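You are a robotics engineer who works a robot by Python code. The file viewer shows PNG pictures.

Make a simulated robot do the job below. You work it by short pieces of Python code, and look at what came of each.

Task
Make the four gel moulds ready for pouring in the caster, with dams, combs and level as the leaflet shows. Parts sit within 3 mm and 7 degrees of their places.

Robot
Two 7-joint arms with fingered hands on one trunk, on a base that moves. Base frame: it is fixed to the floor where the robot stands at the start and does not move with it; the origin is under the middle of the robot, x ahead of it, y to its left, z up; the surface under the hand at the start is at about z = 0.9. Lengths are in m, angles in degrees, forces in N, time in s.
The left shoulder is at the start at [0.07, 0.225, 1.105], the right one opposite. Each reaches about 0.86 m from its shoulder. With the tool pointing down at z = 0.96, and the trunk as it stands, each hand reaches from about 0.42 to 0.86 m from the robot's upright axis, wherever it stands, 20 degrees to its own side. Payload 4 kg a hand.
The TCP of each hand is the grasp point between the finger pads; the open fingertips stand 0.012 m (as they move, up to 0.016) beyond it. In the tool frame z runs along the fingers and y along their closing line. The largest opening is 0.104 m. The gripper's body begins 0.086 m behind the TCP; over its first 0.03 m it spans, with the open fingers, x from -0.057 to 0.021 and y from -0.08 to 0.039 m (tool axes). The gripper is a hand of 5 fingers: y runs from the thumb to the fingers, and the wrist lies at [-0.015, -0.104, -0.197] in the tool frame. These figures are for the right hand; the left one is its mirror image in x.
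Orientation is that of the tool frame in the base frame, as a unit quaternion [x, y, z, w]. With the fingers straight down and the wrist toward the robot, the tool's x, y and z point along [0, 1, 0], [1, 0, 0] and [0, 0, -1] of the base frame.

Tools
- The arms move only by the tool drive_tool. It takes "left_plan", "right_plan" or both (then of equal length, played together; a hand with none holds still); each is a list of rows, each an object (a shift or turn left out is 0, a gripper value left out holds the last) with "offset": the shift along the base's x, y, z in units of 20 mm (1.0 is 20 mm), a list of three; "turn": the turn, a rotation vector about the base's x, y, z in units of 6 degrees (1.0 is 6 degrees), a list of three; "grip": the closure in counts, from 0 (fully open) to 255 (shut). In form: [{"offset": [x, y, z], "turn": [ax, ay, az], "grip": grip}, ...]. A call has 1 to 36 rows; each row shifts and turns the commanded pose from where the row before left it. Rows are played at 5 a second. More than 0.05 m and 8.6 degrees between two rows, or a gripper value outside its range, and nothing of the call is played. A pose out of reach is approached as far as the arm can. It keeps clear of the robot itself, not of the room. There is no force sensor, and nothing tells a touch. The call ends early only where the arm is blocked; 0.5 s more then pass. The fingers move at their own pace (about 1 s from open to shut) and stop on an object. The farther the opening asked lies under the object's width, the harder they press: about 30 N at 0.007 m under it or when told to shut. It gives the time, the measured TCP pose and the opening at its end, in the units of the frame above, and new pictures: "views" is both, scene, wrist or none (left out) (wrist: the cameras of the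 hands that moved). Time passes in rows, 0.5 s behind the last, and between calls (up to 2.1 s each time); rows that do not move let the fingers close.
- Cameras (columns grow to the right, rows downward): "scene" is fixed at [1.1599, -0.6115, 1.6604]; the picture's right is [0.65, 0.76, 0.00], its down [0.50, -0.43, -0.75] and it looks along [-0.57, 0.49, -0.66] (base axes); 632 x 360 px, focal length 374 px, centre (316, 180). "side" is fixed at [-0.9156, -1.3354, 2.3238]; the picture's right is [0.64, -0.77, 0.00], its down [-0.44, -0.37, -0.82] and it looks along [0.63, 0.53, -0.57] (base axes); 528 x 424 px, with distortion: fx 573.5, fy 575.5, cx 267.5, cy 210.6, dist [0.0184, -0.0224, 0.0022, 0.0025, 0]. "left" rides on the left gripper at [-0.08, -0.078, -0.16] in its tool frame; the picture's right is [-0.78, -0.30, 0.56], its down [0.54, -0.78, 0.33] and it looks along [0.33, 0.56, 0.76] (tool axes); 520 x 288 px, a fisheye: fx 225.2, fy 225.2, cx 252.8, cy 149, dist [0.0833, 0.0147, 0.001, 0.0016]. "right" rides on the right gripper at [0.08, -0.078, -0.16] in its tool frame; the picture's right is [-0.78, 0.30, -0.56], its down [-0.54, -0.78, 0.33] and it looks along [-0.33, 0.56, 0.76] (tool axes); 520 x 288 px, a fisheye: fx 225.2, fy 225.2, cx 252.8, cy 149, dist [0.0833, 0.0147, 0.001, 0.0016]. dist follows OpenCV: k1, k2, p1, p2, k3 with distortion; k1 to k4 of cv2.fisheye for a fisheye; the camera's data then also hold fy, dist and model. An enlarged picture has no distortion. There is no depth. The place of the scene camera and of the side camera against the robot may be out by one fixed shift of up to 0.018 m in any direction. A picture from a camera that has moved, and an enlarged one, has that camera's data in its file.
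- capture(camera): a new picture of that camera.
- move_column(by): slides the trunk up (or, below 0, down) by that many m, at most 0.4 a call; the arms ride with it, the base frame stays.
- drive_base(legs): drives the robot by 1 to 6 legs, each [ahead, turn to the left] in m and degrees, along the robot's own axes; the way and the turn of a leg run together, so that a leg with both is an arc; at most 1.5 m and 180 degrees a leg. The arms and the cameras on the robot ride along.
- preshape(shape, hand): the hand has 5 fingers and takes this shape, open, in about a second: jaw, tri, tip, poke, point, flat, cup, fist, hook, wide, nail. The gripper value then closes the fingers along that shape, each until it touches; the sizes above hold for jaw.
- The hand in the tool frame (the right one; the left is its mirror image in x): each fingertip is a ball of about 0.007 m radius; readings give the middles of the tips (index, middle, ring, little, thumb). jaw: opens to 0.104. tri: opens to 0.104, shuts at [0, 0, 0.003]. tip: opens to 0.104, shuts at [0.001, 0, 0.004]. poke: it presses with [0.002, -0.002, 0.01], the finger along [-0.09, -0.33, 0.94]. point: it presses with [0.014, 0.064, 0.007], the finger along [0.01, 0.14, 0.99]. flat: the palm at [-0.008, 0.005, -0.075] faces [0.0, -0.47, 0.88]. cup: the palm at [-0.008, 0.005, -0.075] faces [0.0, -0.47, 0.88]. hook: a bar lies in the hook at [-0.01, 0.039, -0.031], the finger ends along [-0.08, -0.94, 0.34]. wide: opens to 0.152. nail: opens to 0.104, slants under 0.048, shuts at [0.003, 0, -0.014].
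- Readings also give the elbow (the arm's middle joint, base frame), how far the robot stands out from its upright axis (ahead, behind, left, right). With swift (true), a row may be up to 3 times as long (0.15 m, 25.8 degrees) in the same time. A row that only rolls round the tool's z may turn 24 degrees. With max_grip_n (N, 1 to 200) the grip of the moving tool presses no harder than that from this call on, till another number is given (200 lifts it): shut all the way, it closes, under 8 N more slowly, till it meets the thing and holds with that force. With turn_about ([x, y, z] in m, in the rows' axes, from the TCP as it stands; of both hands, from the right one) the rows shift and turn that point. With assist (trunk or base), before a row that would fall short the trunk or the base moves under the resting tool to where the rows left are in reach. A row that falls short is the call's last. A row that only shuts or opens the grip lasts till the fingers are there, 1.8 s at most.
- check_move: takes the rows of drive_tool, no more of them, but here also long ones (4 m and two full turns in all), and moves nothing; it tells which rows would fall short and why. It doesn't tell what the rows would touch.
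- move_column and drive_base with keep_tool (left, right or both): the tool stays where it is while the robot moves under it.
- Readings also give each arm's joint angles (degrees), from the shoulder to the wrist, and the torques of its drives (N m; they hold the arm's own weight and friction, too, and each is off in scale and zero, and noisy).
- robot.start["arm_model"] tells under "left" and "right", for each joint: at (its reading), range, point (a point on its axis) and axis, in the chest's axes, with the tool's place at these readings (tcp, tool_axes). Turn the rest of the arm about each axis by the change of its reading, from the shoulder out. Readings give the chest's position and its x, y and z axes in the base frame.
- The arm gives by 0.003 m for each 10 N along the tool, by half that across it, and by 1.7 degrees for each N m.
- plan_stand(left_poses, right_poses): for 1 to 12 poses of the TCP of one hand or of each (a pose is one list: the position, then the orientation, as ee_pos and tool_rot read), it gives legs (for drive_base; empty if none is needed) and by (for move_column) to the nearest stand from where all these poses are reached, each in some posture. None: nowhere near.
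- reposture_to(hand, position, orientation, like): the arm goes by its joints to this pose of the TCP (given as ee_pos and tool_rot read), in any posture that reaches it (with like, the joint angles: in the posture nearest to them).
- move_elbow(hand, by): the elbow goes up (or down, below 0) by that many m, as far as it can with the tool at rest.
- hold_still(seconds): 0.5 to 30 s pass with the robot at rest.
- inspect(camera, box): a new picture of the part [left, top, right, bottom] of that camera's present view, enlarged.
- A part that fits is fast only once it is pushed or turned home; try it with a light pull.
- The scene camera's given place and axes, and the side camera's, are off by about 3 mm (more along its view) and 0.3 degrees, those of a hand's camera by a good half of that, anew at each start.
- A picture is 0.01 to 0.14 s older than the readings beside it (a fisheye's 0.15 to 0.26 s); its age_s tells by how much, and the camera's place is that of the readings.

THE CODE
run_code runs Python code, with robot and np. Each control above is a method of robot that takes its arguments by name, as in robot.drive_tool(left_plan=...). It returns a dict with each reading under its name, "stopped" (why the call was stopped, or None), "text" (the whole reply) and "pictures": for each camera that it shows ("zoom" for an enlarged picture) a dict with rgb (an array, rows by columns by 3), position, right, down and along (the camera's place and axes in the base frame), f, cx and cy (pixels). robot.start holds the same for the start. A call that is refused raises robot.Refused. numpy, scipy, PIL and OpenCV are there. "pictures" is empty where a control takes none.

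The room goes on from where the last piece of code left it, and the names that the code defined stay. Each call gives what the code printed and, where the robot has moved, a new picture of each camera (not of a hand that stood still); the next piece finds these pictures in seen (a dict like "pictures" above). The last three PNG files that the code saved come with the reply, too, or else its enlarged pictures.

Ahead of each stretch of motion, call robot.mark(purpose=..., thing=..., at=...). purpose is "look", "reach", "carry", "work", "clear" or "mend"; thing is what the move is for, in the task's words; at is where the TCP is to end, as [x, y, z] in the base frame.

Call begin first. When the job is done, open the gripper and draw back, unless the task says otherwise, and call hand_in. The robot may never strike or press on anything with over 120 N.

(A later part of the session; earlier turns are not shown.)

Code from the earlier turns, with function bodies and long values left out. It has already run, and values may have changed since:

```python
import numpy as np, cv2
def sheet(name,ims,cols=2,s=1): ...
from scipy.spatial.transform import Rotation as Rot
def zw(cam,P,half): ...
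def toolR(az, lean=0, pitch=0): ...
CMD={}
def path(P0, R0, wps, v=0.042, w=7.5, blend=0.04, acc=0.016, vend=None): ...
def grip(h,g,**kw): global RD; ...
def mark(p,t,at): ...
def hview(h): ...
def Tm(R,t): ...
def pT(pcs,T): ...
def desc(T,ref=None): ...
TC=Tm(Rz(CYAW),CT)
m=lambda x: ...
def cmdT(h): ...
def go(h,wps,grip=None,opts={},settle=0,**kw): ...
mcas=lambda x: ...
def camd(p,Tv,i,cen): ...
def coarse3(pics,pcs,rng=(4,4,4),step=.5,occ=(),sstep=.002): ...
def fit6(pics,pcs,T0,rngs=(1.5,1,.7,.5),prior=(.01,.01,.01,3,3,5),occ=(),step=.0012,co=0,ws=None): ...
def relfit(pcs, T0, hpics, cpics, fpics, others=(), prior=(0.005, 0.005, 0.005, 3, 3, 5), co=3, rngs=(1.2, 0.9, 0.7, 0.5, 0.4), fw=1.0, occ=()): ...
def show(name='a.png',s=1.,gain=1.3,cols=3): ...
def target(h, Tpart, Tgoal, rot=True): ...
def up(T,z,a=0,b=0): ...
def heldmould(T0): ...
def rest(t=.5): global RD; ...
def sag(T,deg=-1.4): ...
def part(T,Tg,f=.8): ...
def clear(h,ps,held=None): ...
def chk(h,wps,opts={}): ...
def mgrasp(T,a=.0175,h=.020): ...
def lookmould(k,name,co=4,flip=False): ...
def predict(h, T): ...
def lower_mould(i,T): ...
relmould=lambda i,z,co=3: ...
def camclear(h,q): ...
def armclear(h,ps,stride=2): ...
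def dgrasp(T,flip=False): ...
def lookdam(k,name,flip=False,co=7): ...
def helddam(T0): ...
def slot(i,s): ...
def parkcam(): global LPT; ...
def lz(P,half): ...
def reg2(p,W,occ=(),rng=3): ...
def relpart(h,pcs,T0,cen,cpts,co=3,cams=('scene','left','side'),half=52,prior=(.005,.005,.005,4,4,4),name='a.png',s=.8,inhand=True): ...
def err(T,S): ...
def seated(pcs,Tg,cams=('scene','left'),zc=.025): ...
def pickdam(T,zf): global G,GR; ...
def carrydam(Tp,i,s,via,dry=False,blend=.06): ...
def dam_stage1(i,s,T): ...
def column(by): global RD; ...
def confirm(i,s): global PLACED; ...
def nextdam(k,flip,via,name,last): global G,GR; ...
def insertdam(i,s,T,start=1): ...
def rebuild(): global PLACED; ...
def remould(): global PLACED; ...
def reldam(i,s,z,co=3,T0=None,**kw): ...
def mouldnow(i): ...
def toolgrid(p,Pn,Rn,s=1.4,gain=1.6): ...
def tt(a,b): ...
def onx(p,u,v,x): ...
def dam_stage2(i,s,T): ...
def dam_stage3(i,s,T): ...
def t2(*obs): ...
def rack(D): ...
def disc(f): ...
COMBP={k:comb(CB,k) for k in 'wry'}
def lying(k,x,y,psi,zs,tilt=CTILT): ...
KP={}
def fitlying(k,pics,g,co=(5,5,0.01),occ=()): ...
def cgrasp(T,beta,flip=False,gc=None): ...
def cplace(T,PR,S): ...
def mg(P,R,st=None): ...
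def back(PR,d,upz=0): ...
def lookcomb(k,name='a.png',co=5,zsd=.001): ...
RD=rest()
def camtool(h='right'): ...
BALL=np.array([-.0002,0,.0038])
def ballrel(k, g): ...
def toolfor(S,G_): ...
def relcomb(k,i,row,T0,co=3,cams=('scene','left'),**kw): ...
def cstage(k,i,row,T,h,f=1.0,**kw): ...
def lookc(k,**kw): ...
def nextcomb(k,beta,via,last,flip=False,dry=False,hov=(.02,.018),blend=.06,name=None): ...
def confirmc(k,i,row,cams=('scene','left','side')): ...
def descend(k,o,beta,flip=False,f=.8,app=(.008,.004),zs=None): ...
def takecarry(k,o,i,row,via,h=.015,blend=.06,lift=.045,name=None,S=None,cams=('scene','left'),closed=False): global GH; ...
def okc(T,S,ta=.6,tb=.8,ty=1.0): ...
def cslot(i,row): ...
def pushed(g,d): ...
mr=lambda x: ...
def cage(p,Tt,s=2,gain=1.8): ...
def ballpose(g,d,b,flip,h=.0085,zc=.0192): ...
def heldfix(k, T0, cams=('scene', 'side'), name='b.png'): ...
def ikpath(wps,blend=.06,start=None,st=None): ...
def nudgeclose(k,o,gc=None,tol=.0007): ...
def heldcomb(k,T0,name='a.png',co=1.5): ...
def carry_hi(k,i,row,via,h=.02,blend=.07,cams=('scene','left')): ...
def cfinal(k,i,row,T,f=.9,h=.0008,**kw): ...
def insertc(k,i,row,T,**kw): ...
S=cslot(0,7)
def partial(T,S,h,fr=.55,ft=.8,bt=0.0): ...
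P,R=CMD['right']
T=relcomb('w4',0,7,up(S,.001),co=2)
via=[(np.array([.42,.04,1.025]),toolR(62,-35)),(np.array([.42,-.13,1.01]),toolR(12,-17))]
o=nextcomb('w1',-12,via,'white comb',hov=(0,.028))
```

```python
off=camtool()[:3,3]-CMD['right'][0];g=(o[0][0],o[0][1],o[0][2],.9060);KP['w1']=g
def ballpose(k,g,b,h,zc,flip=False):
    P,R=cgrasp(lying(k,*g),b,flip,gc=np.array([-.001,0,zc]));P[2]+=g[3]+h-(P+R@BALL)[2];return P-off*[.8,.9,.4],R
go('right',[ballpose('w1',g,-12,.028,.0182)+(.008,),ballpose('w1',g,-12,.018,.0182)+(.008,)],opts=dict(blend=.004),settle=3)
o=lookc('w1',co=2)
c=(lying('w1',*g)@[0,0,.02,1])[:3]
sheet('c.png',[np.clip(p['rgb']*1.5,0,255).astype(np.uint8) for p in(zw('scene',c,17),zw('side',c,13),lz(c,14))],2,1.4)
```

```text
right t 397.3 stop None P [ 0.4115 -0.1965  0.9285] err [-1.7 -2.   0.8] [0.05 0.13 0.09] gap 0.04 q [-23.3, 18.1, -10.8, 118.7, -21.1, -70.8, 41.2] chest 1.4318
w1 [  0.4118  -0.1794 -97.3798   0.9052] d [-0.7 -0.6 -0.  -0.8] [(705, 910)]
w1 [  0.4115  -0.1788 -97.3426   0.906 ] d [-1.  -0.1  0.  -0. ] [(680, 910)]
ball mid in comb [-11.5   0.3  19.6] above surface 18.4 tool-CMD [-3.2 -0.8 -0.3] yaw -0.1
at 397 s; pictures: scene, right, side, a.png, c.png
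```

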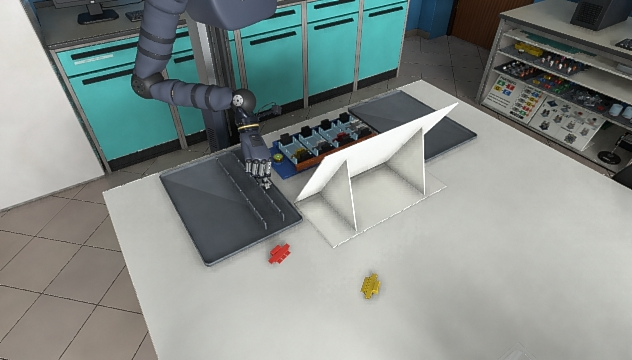

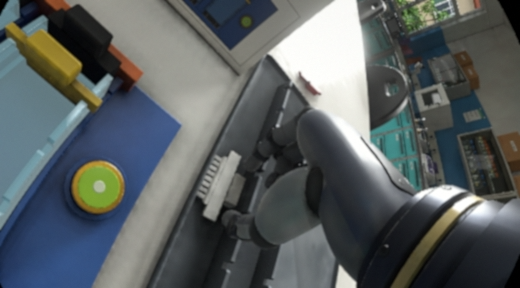

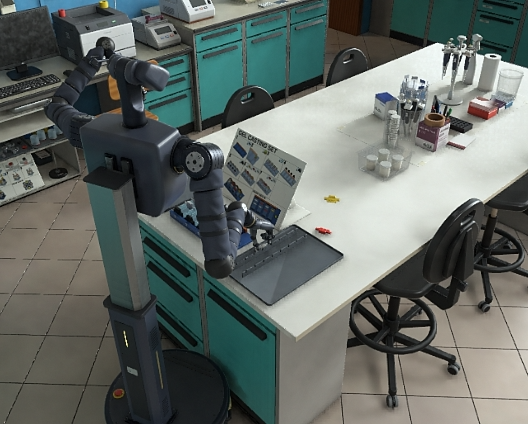

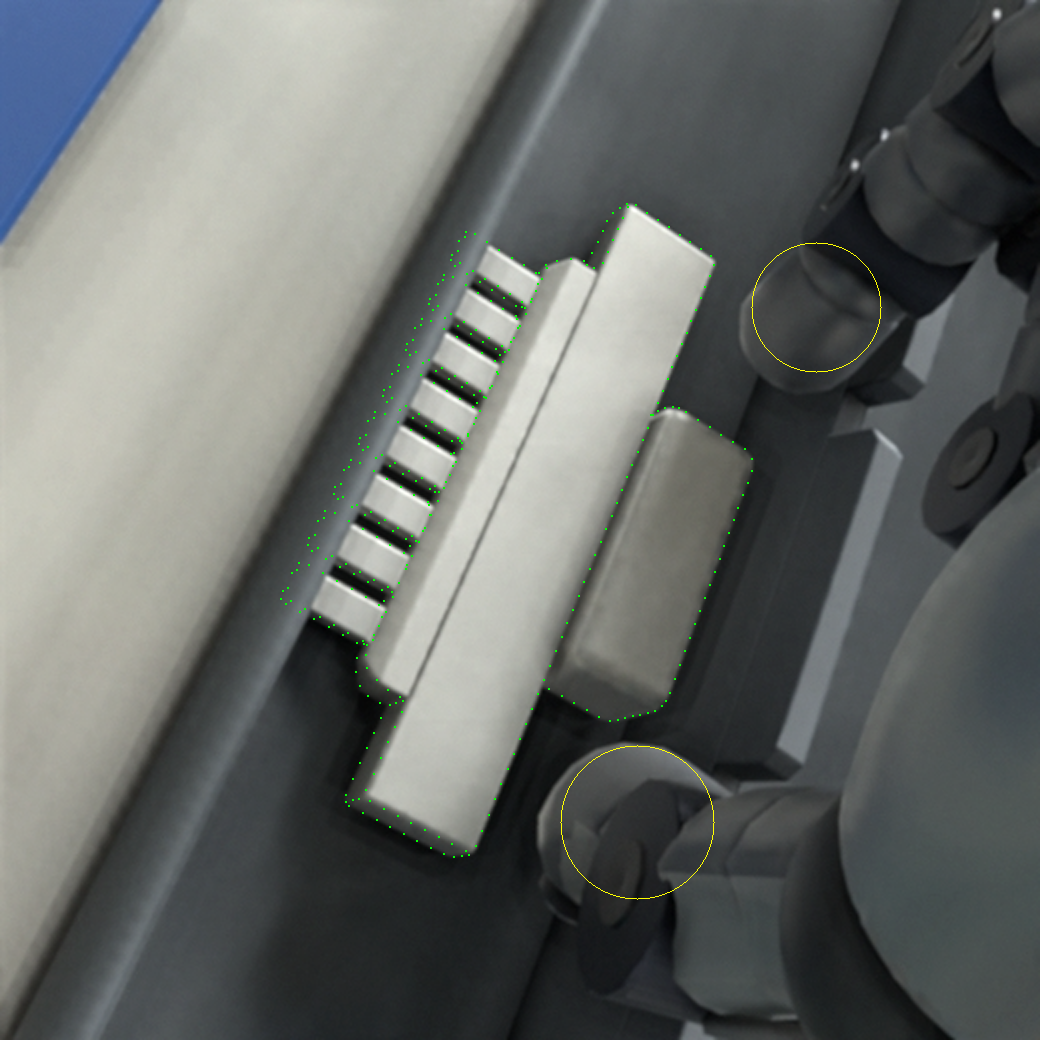

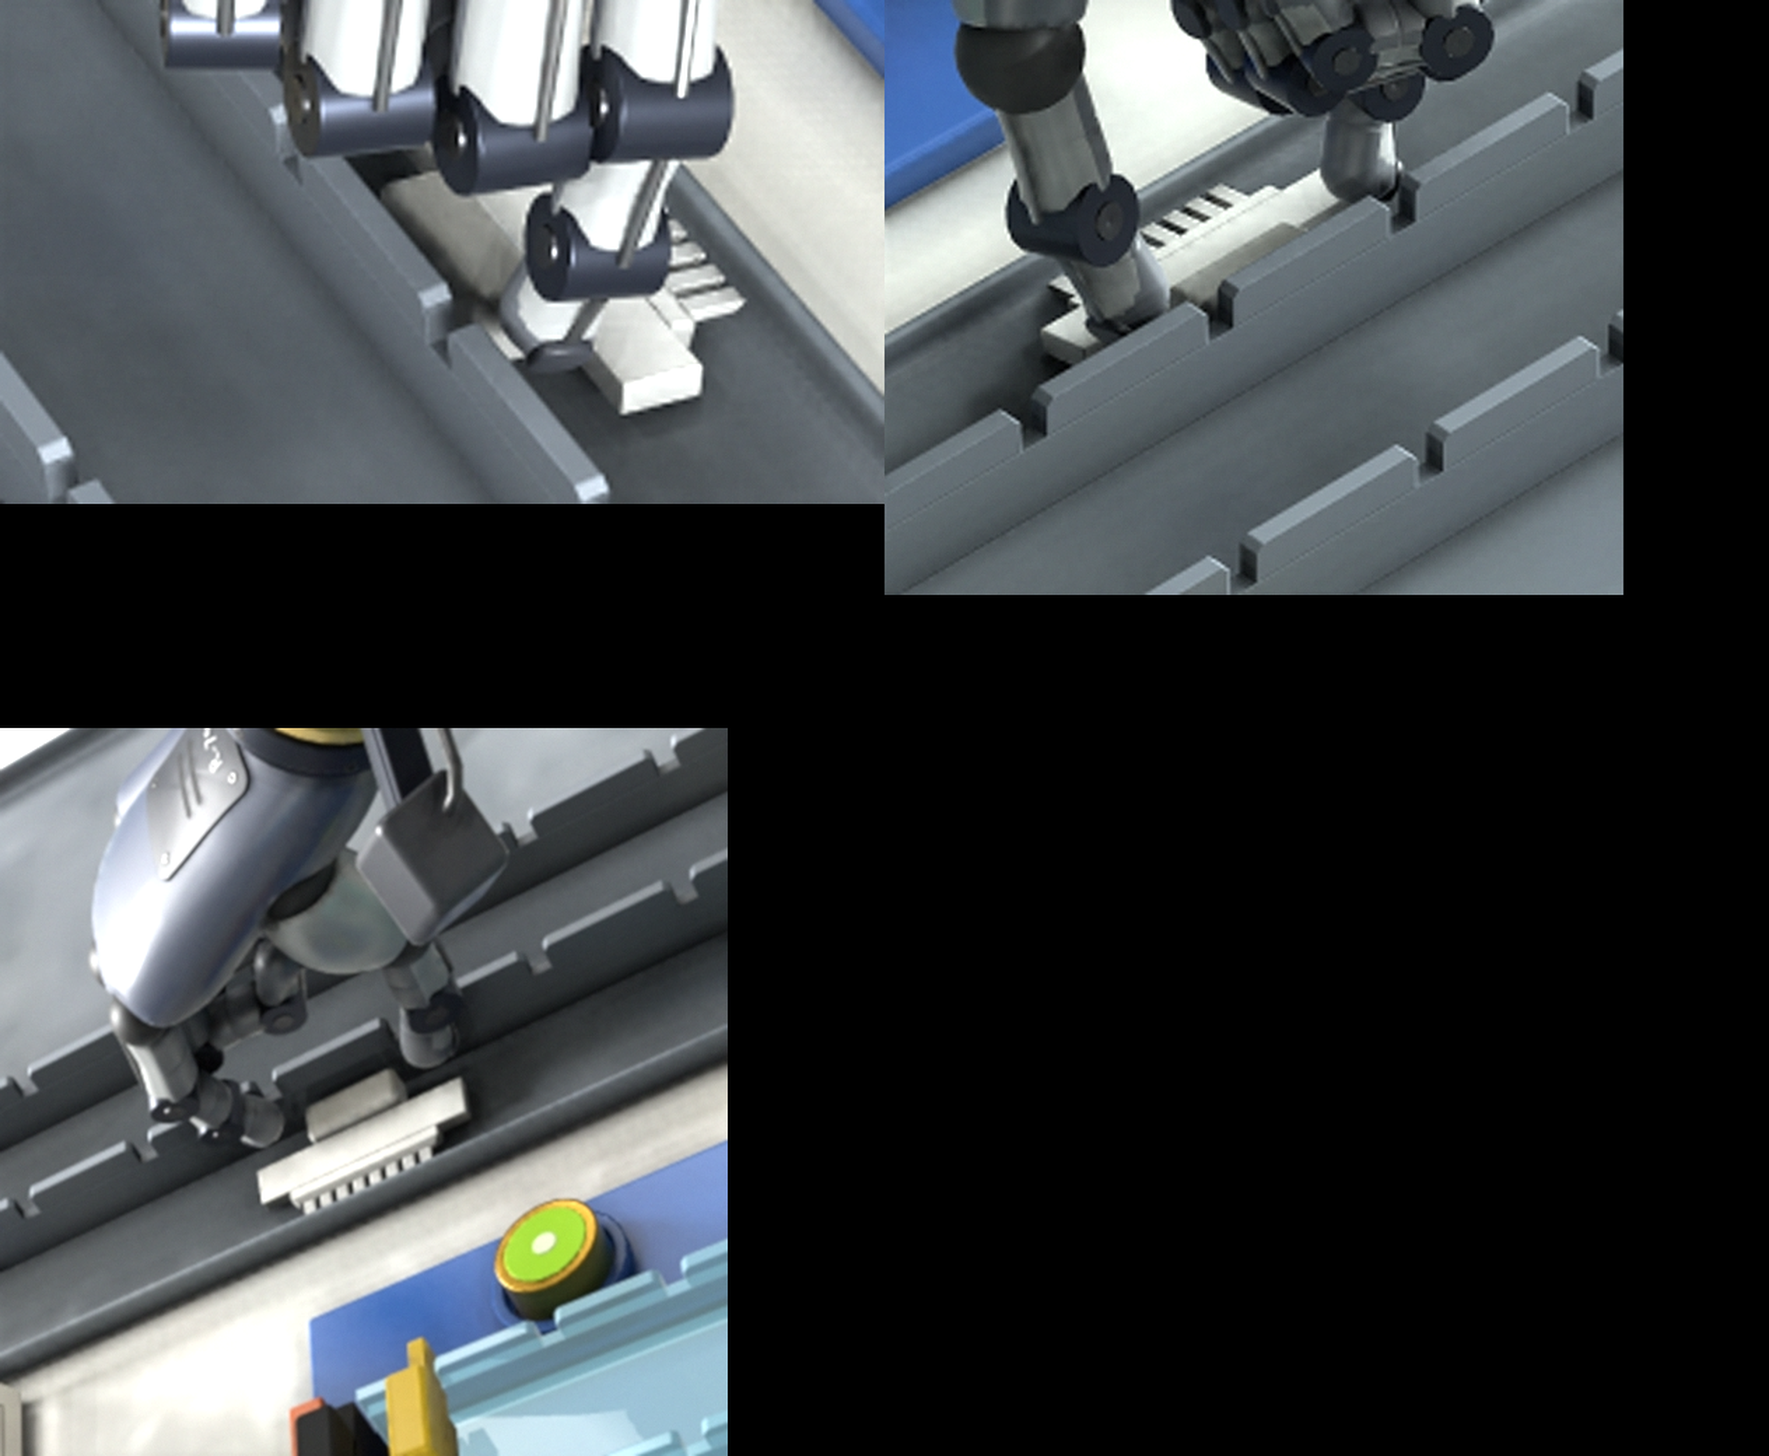

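```python
P,R=CMD['right'];u=np.array([np.cos(np.radians(g[2])),np.sin(np.radians(g[2])),0])
go('right',[(P+u*.0013+[0,0,-.004],R,.004),(P+u*.0013+[0,0,-.0098],R,.004)],opts=dict(blend=.001),settle=3)
o=lookc('w1',co=2)
```

```text
right t 398.6 stop None P [ 0.4114 -0.1972  0.9177] err [-1.6 -1.4 -0.2] [0.05 0.13 0.09] gap 0.04 q [-23.4, 17.9, -10.8, 116.7, -21.5, -69.0, 41.9] chest 1.4318
w1 [  0.4125  -0.1798 -97.6726   0.9059] d [ 0.1 -1.1 -0.3 -0.1] [(725, 910)]
w1 [  0.4125  -0.1798 -97.6717   0.906 ] d [ 0.  -1.  -0.3 -0. ] [(727, 910)]
ball mid in comb [-0.8  1.4 18.8] above surface 7.7 tool-CMD [-1.4 -1.4 -0.6] yaw -0.5
at 399 s; pictures: scene, right, side, a.png
```

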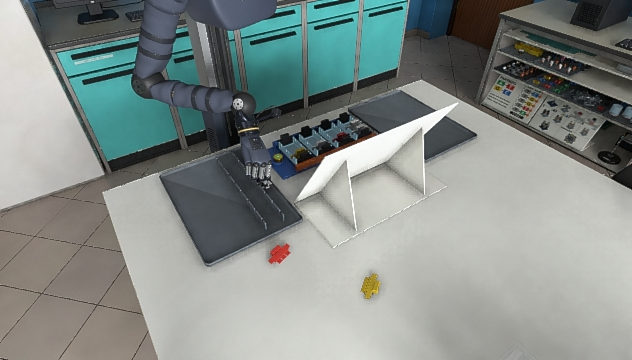

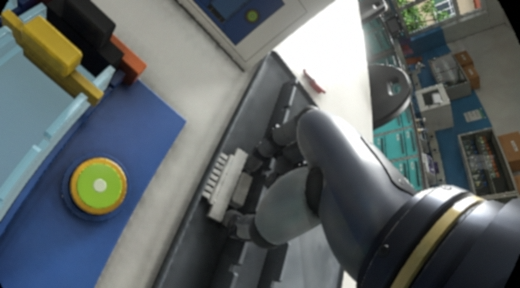

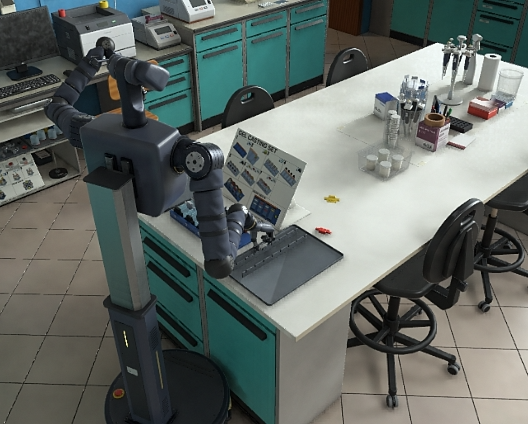

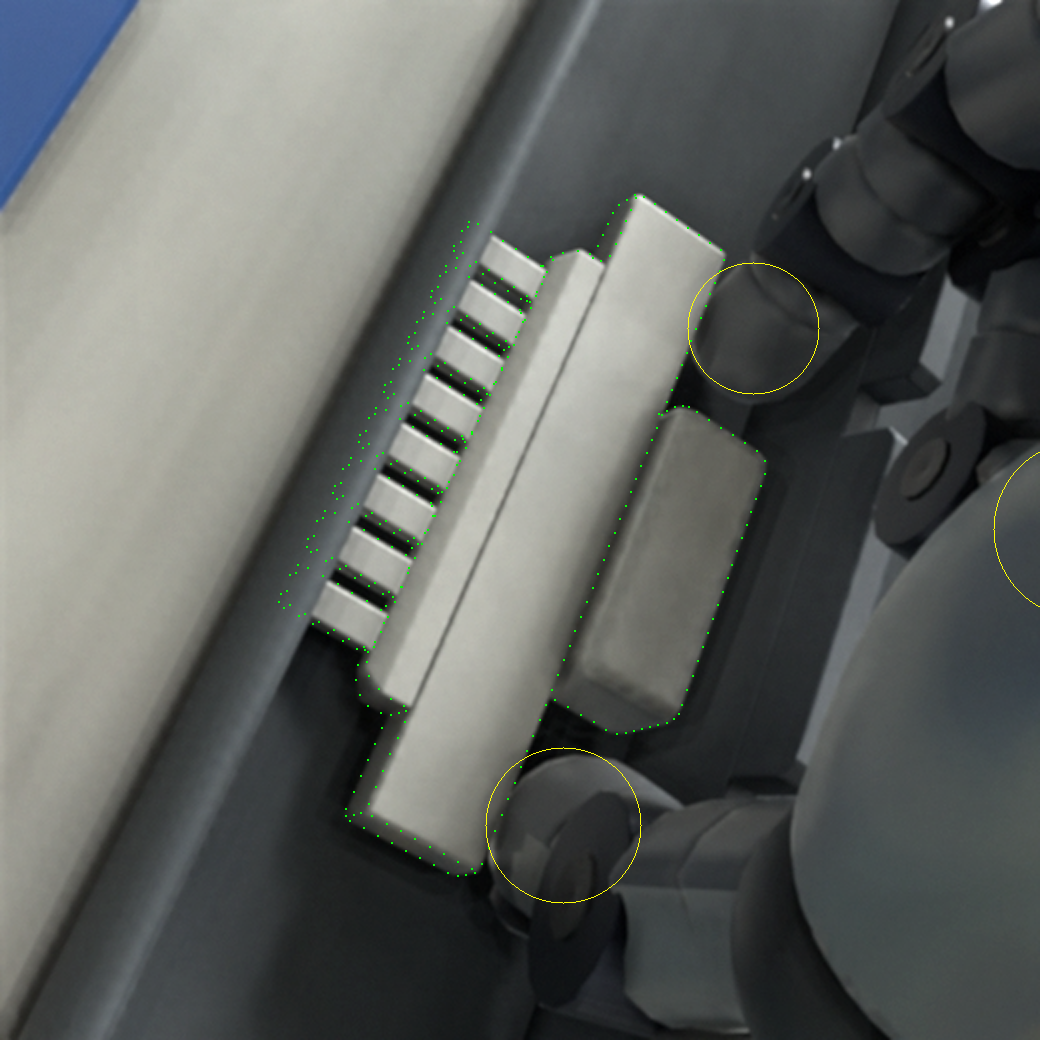

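```python
grip('right',255,max_grip_n=12);rest();GH=heldcomb('w1',lying('w1',*o[0]),name='b.png')
b=(np.linalg.inv(GH)@np.r_[BALL,1])[:3]
if .024<RD['right_finger_gap']<.031 and abs(b[0])<.003 and abs(b[2]-.019)<.002:
    gl=(.43,-.328,-88,.9058);Tl=lying('w1',*gl);P0_,R0_=CMD['right'];Pl,Rl=toolfor(Tl,GH)
    wps=[(P0_+[0,0,.046],R0_,.014),(Pl+[0,0,.046],Rl),(Pl+[0,0,.002],Rl,.015)]
    r=chk('right',wps,dict(blend=.015))
    if 'every row is in reach' in r['text']:
        mark('carry','white comb',Pl);go('right',wps,opts=dict(blend=.015),settle=3)
        hview('right');GH=heldcomb('w1',camtool()@GH);Th=camtool()@GH
        V=np.vstack(pT(COMBP['w'],Th));print(desc(Th,Tl),'lowest',V[:,2].min())
```

```text
right t 399.3 stop None P [ 0.4114 -0.1972  0.9176] err [-1.6 -1.4 -0.3] [0.05 0.13 0.09] gap 0.0293 q [-23.4, 17.9, -10.8, 116.7, -21.5, -69.0, 41.9] chest 1.4318
[[0.2, 21.5, 4.0], [-8.3, -4.4, -48.1], [-25.3, -7.0, -55.0], [-35.7, -7.7, -61.9], [-0.4, -22.8, 3.6]]
held ([0.44, -0.59, 0.42], [0.72, -0.46, -0.78]) [(719, 910)] sd [0.17 0.28 0.39 0.55 0.39 0.24] ball in comb [-1.   1.7 18.5]
leaflet clearance (0.088, 0, 1)
11 rows: every row is in reach
right t 402.8 stop None P [ 0.4301 -0.3481  0.9226] err [-2.2 -3.1  3.3] [-0.1   0.06  0.08] gap 0.0256 q [-36.5, 38.2, 7.2, 111.5, 5.8, -45.3, 31.6] chest 1.4319
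held ([0.39, -0.08, 0.04], [0.34, -0.79, 0.13]) [(759, 910)] sd [0.21 0.21 0.36 0.52 0.35 0.21] ball in comb [-1.1  2.  18.5]
([-2.75, -1.7, 2.34], [0.26, -0.82, 0.16]) lowest 0.9086707861608996
at 403 s; pictures: scene, right, side, b.png, a.png
```

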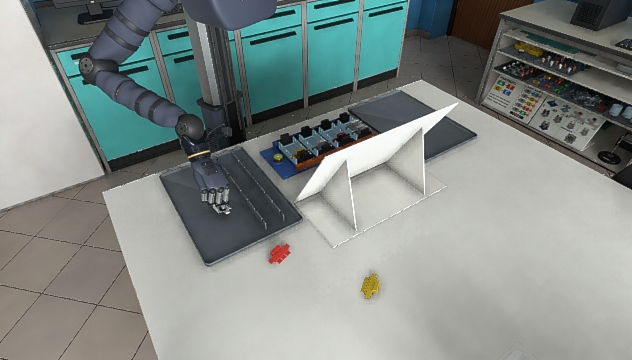

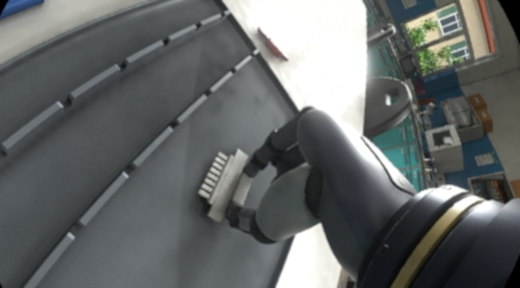

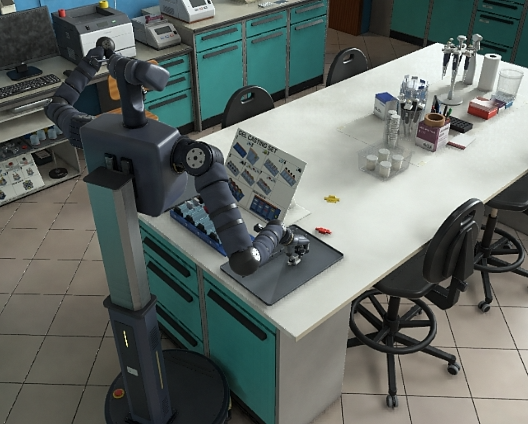

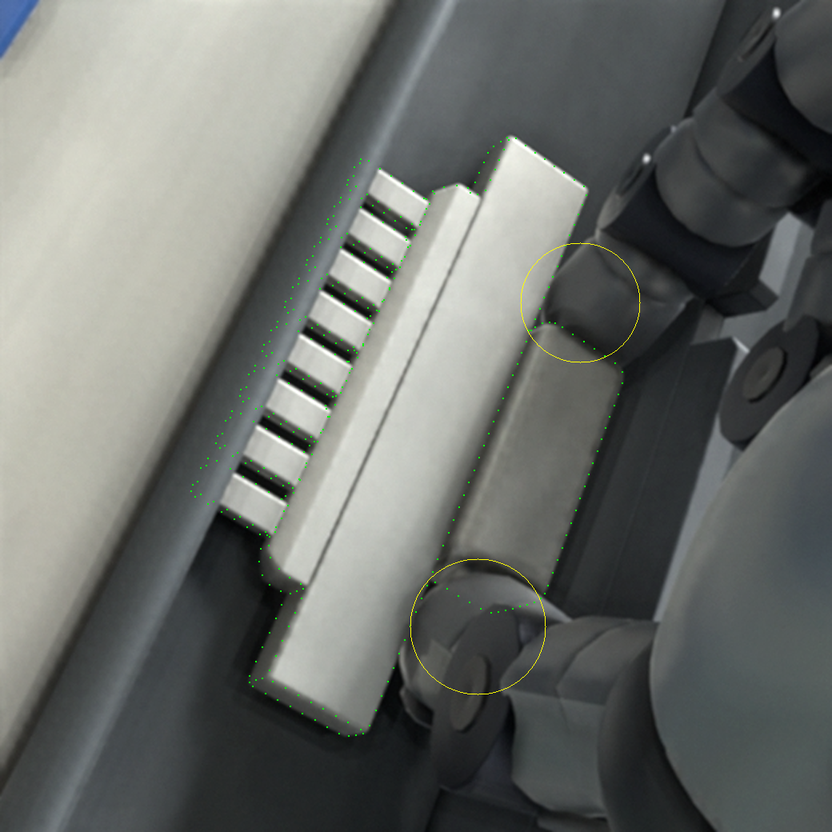

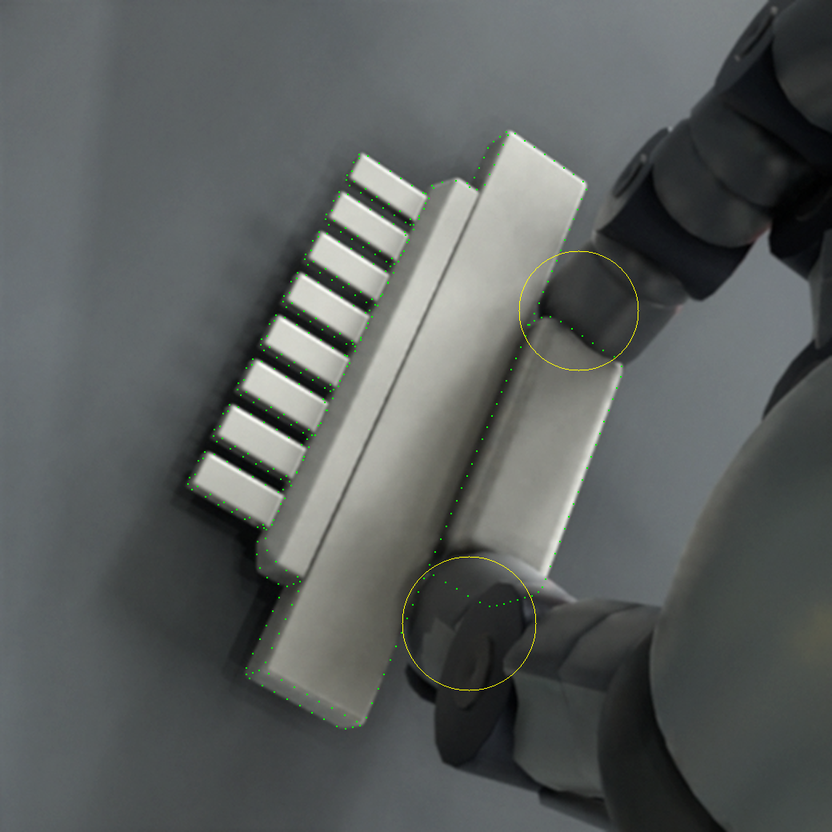

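```python
P,R=CMD['right'];go('right',[(P+[0,0,-.0027],R,.003)])
grip('right',160)
mark('reach','white comb',CMD['right'][0])
Pb=CMD['right'][0]+CMD['right'][1]@BALL;az=np.degrees(np.arctan2(R[1,1],R[0,1]));u=np.array([np.cos(np.radians(az-90)),np.sin(np.radians(az-90)),0])
def bp(b,du,dz): R_=toolR(az,b);return Pb+u*du+[0,0,dz]-R_@BALL,R_
wps=[bp(0,.002,.0015),bp(24,.002,.0015),bp(35,.0007,.0003)]
r=chk('right',wps,dict(blend=.02))
if 'every row is in reach' in r['text']:
    go('right',wps,opts=dict(blend=.02),settle=3)
    KP['w1']=(Th[0,3],Th[1,3],np.degrees(np.arctan2(Th[1,1],Th[0,1]))-90,.9055);o=lookc('w1',co=2.4)
```

```text
right t 403.5 stop None P [ 0.4307 -0.3482  0.9182] err [-1.6 -3.2  1.6] [-0.1  -0.11  0.1 ] gap 0.0256 q [-36.2, 37.9, 6.9, 110.9, 5.6, -44.9, 31.5] chest 1.4319
right t 405.0 stop None P [ 0.4307 -0.3482  0.9181] err [-1.6 -3.2  1.5] [-0.1   0.06  0.08] gap 0.0395 q [-36.2, 37.9, 6.9, 110.9, 5.6, -44.9, 31.5] chest 1.4319
[[0.0, 26.8, 4.2], [-9.6, -3.6, -47.3], [-25.3, -6.2, -56.5], [-36.0, -9.7, -62.6], [0.2, -28.4, 2.6]]
leaflet clearance (0.171, 0, 1)
9 rows: every row is in reach
right t 407.7 stop None P [ 0.4307 -0.3513  0.916 ] err [-1.8 -2.7 -0.5] [-0.11  0.13 -0.03] gap 0.0398 q [-15.6, 77.9, -47.4, 83.4, 39.0, 25.3, 71.0] chest 1.4323
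w1 [  0.4258  -0.3273 -85.7785   0.9052] d [-2.5  2.5  2.4 -0.3] [(694, 839)]
w1 [  0.4258  -0.3274 -85.7807   0.9055] d [-2.6  2.4  2.4 -0. ] [(698, 839)]
ball mid in comb [-0.9  2.  20.9] above surface 8.3 tool-CMD [-3.1 -0.8  0.3] yaw 0.6
at 408 s; pictures: scene, right, side, a.png
```

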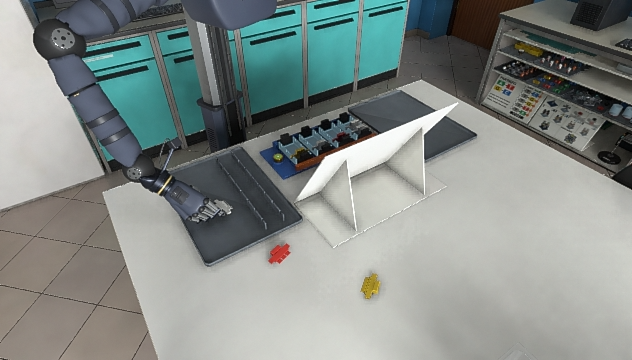

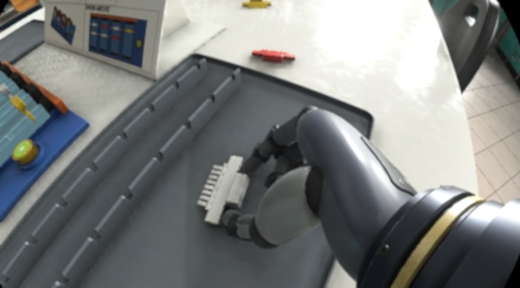

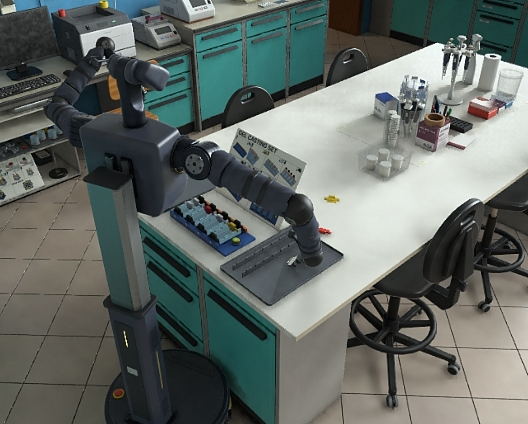

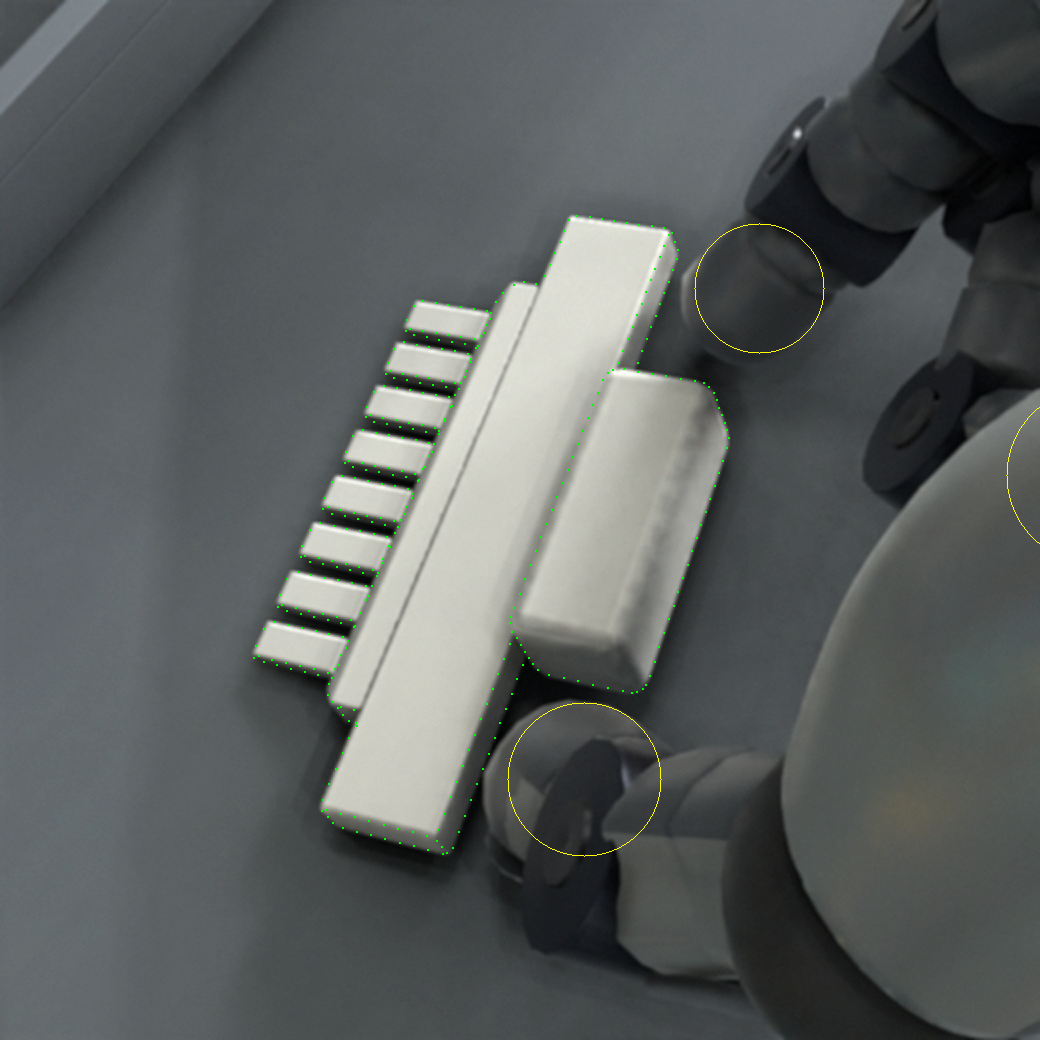

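```python
GH=nudgeclose('w1',o)
S=cslot(1,7);P0_,R0_=CMD['right']
via=[(np.array([.43,-.24,1.02]),toolR(15,0)),(np.array([.42,-.09,1.035]),toolR(50,-28)),(np.array([.405,.04,1.03]),toolR(75,-40))]
wps=[(P0_+[0,0,.045],R0_,.025)]+via+[toolfor(up(S,.06),GH),toolfor(up(S,.0),GH)+(.018,)]
r=chk('right',wps,dict(blend=.06));ikpath(wps)
```

```text
nudge [ 0.      0.     -1.6003]
right t 408.1 stop None P [ 0.432  -0.3505  0.9157] err [-0.4 -3.4 -0.5] [-0.18  0.    0.1 ] gap 0.0398 q [-15.4, 77.9, -47.4, 83.5, 38.8, 25.1, 71.1] chest 1.4323
right t 409.6 stop None P [ 0.432  -0.3505  0.9156] err [-0.4 -3.4 -0.6] [-0.18  0.05 -0.05] gap 0.0248 q [-15.4, 77.9, -47.4, 83.5, 38.9, 25.1, 71.0] chest 1.4323
[[0.4, 18.0, 3.8], [-8.2, -4.2, -53.1], [-25.2, -7.1, -60.8], [-36.6, -7.7, -67.8], [0.0, -21.8, 3.3]]
held ([-0.59, -0.4, -0.32], [0.51, 0.5, -0.37]) [(719, 839)] sd [0.17 0.14 0.47 0.42 0.42 0.13] ball in comb [-1.3  2.5 19.4]
leaflet clearance (0.123, 7, 1)
23 rows: every row is in reach
[(43, 86), (40, 100), (28, 116), (16, 128), (11, 133), (9, 135), (9, 135), (13, 131), (19, 125), (28, 116), (35, 109), (40, 104), (40, 104)]
at 410 s; pictures: scene, right, side, b.png
```

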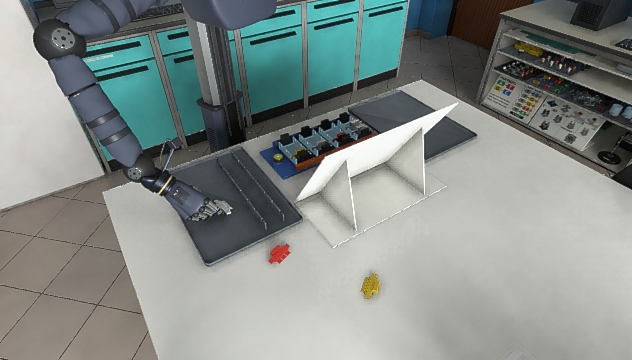

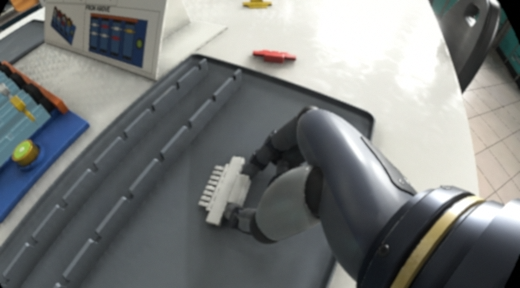

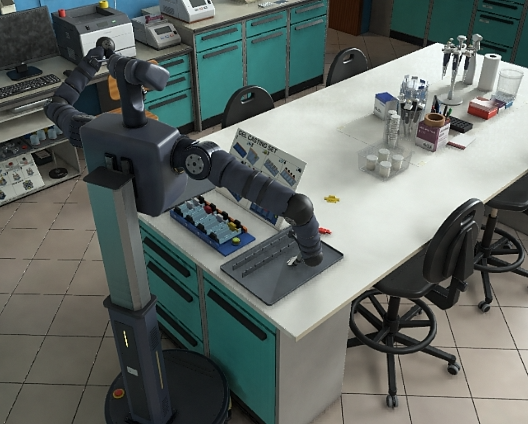

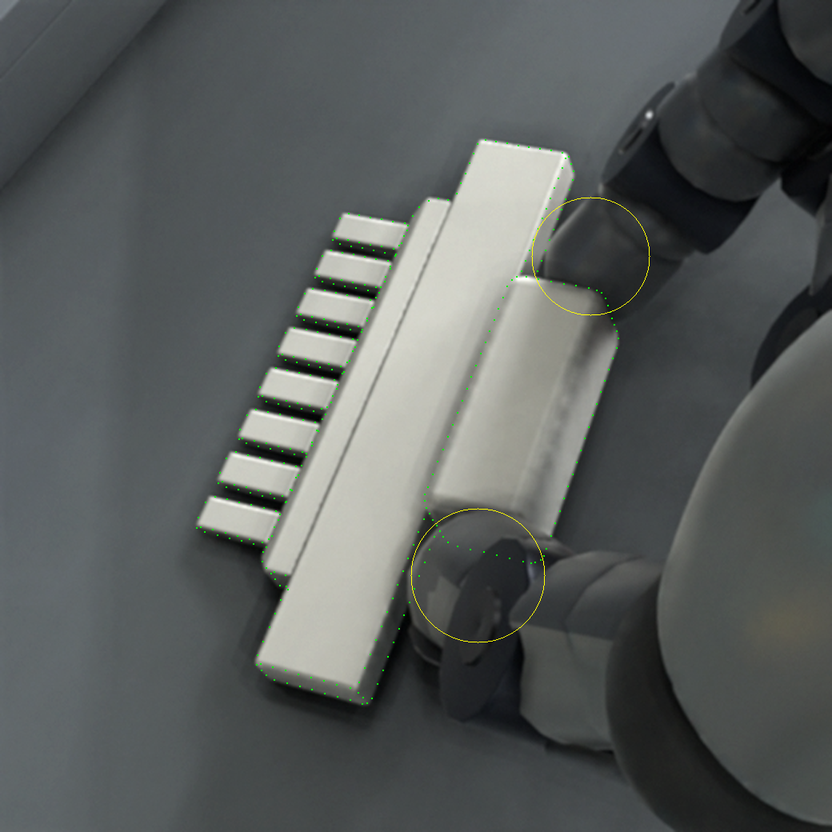

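```python
via=[(np.array([.445,-.24,1.015]),toolR(15,3)),(np.array([.435,-.09,1.03]),toolR(50,-25)),(np.array([.41,.04,1.025]),toolR(75,-40))]
T=takecarry('w1',o,1,7,via,h=.015,closed=True)
```

```text
leaflet clearance (0.108, 7, 1)
22 rows: every row is in reach
right t 416.1 stop None P [0.3884 0.128  0.9702] err [-3.1 -1.6  1.3] [-0.15 -0.13  0.18] gap 0.0256 q [9.6, 18.8, -66.9, 107.7, -26.8, -55.9, -2.8] chest 1.4316
cam off [-0.0, 0.73, -0.37] part inliers [(746, 829), (609, 725), (173, 553)] static 2768 sd [0.05 0.04 0.05 0.1  0.2  0.12]
ERR [-1.61 -2.17 16.26] [-1.35 -0.85  0.78]
at 416 s; pictures: scene, right, side, a.png
```

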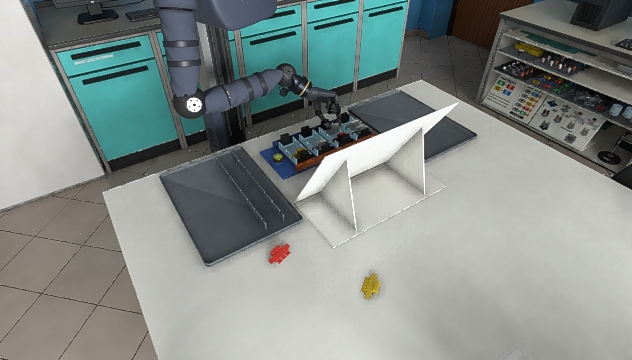

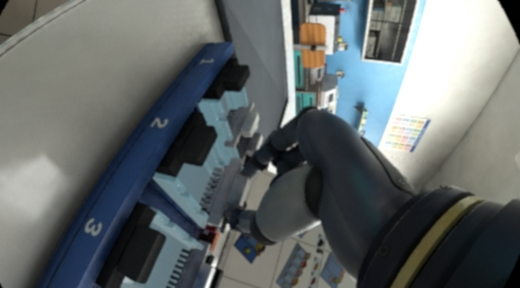

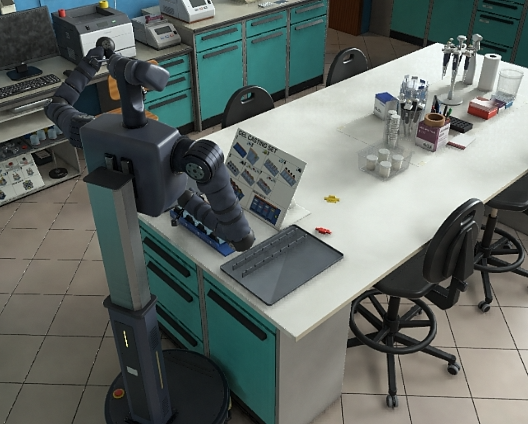

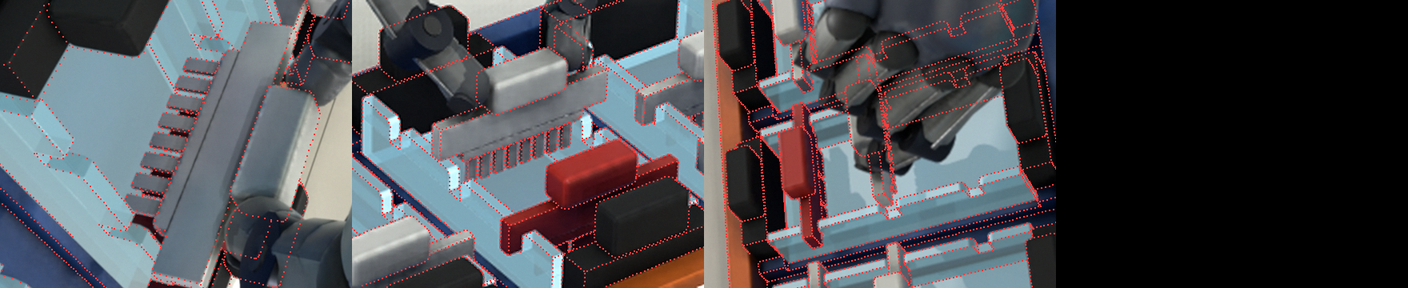

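```python
def cstep(k,i,row,T,h,fr=.75,ft=.9,bt=.0001):
    S=cslot(i,row);z=err(T,S)[0][2]/1000;wps=[]
    if z-h>.003: wps.append(target('right',T,partial(T,S,max((z+h)/2,min(z-.001,.0092)),fr,ft,bt))+(.004,))
    wps.append(target('right',T,partial(T,S,h,fr,ft,bt))+(.004,))
    go('right',wps,opts=dict(blend=.001),settle=3)
    return relcomb(k,i,row,up(S,h),co=2)
T=cstep('w1',1,7,T,.0098)
```

```text
right t 417.3 stop None P [0.3917 0.1289 0.9633] err [-1.7 -2.2  0.7] [-0.51 -0.07  0.3 ] gap 0.0256 q [9.5, 18.4, -66.4, 106.2, -27.0, -54.2, -1.6] chest 1.4316
cam off [-0.86, 1.43, 0.28] part inliers [(748, 824), (556, 665), (152, 554)] static 2698 sd [0.05 0.04 0.04 0.1  0.2  0.12]
ERR [0.76 0.71 9.87] [-0.69 -0.43  0.22]
at 417 s; pictures: scene, right, side, a.png
```

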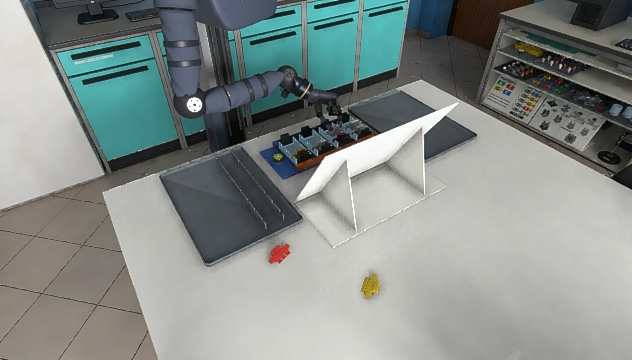

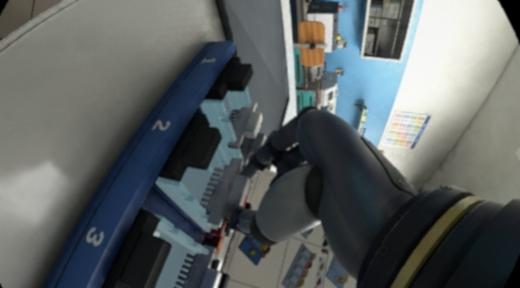

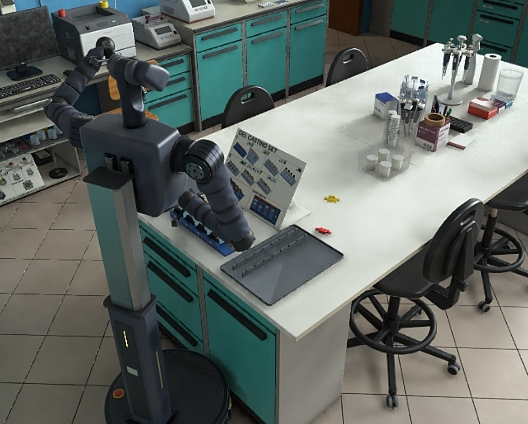

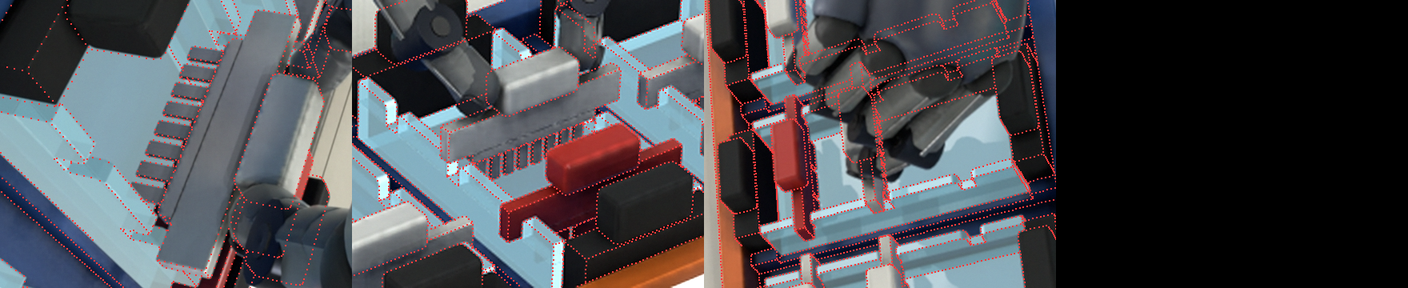

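```python
def cdown(k,i,row,T,bt=.0001):
    S=cslot(i,row);e,r=err(T,S)
    if abs(e[1]-bt*1e3)>.45 or abs(e[0])>.8 or abs(r[0])>1: print('not centred');return T
    P,R=CMD['right'];go('right',[(P+[0,0,-(e[2]/1000-.0009)]-S[:3,1]*(e[1]/1000-bt)*.4,R,.0025)],settle=3)
    return relcomb(k,i,row,up(S,.001),co=2)
T=cstep('w1',1,7,T,.006,fr=.5,ft=.65)
T=cdown('w1',1,7,T)
```

```text
right t 418.4 stop None P [0.3923 0.1289 0.9581] err [-0.6 -1.8 -0.6] [-0.28 -0.17  0.15] gap 0.0245 q [9.0, 18.5, -66.1, 105.5, -27.7, -53.2, -0.7] chest 1.4316
cam off [0.93, 0.53, 0.3] part inliers [(653, 781), (463, 571), (152, 561)] static 2624 sd [0.05 0.04 0.05 0.11 0.23 0.13]
ERR [0.38 0.32 5.17] [0.82 1.93 0.16]
right t 419.5 stop None P [0.3923 0.1291 0.9548] err [-0.6 -1.5  0.3] [-0.28 -0.17  0.15] gap 0.0245 q [9.5, 18.7, -66.9, 104.7, -28.2, -52.9, 0.7] chest 1.4316
cam off [-1.61, -0.53, 0.06] part inliers [(634, 700), (373, 470), (120, 526)] static 2680 sd [0.06 0.05 0.05 0.12 0.25 0.13]
ERR [ 0.2  -0.21  0.56] [0.36 2.03 0.1 ]
at 420 s; pictures: scene, right, side, a.png
```

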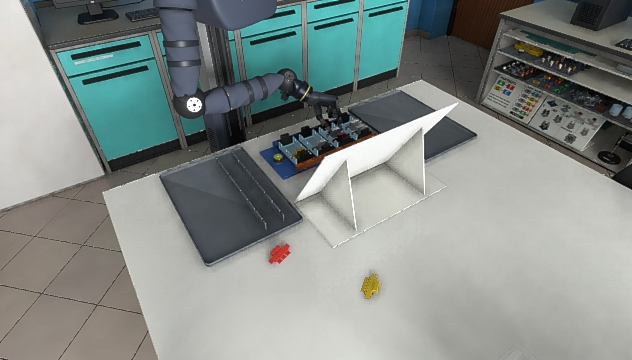

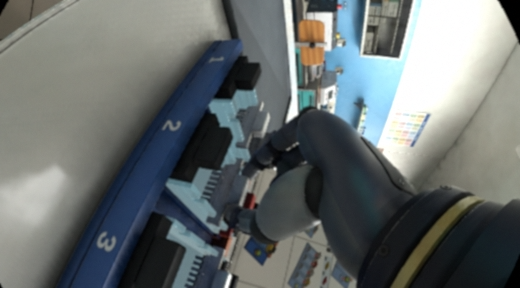

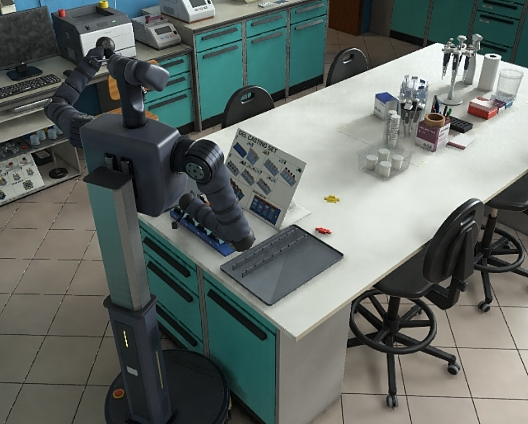

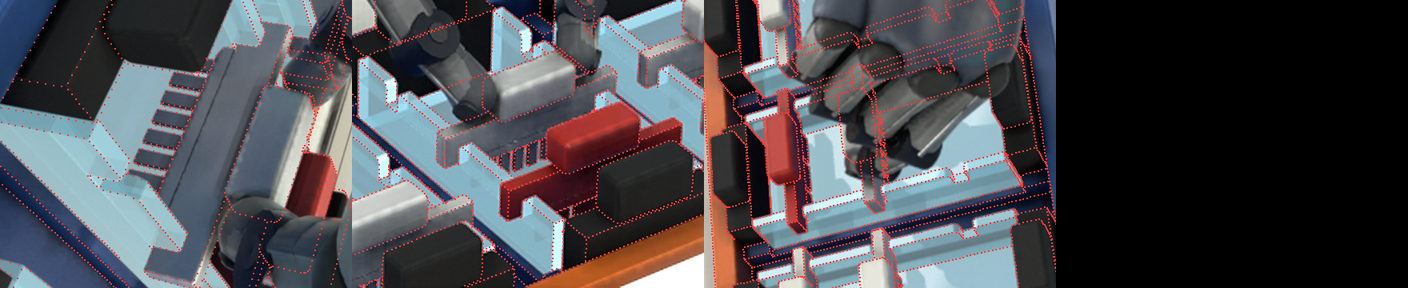

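```python
via=[(np.array([.43,-.03,1.03]),toolR(55,-32)),(np.array([.47,-.22,1.03]),toolR(-10,0)),(np.array([.56,-.35,1.0]),toolR(-65,24))]
nextcomb('r2',30,via,'white comb',dry=True,hov=(.015,.024))
P0_,R0_=CMD['right'];PR=cgrasp(lying('r2',*KP['r2']),30)
wps=[(P0_+[0,0,.05],R0_,.025)]+via+[back(PR,.015,.024),PR];chk('right',wps,dict(blend=.06));armclear('right',path(*CMD['right'],wps,blend=.06));ikpath(wps)
```

```text
leaflet clearance (0.048, 26, 9)
27 rows: every row is in reach
leaflet clearance (0.036, 27, 9)
28 rows: every row is in reach
forearm clearance 0.068
[(38, 106), (29, 115), (20, 124), (15, 129), (14, 130), (13, 131), (13, 131), (15, 129), (18, 126), (22, 122), (28, 116), (34, 110), (45, 97), (47, 79), (46, 76)]
at 420 s; pictures: scene, side
```

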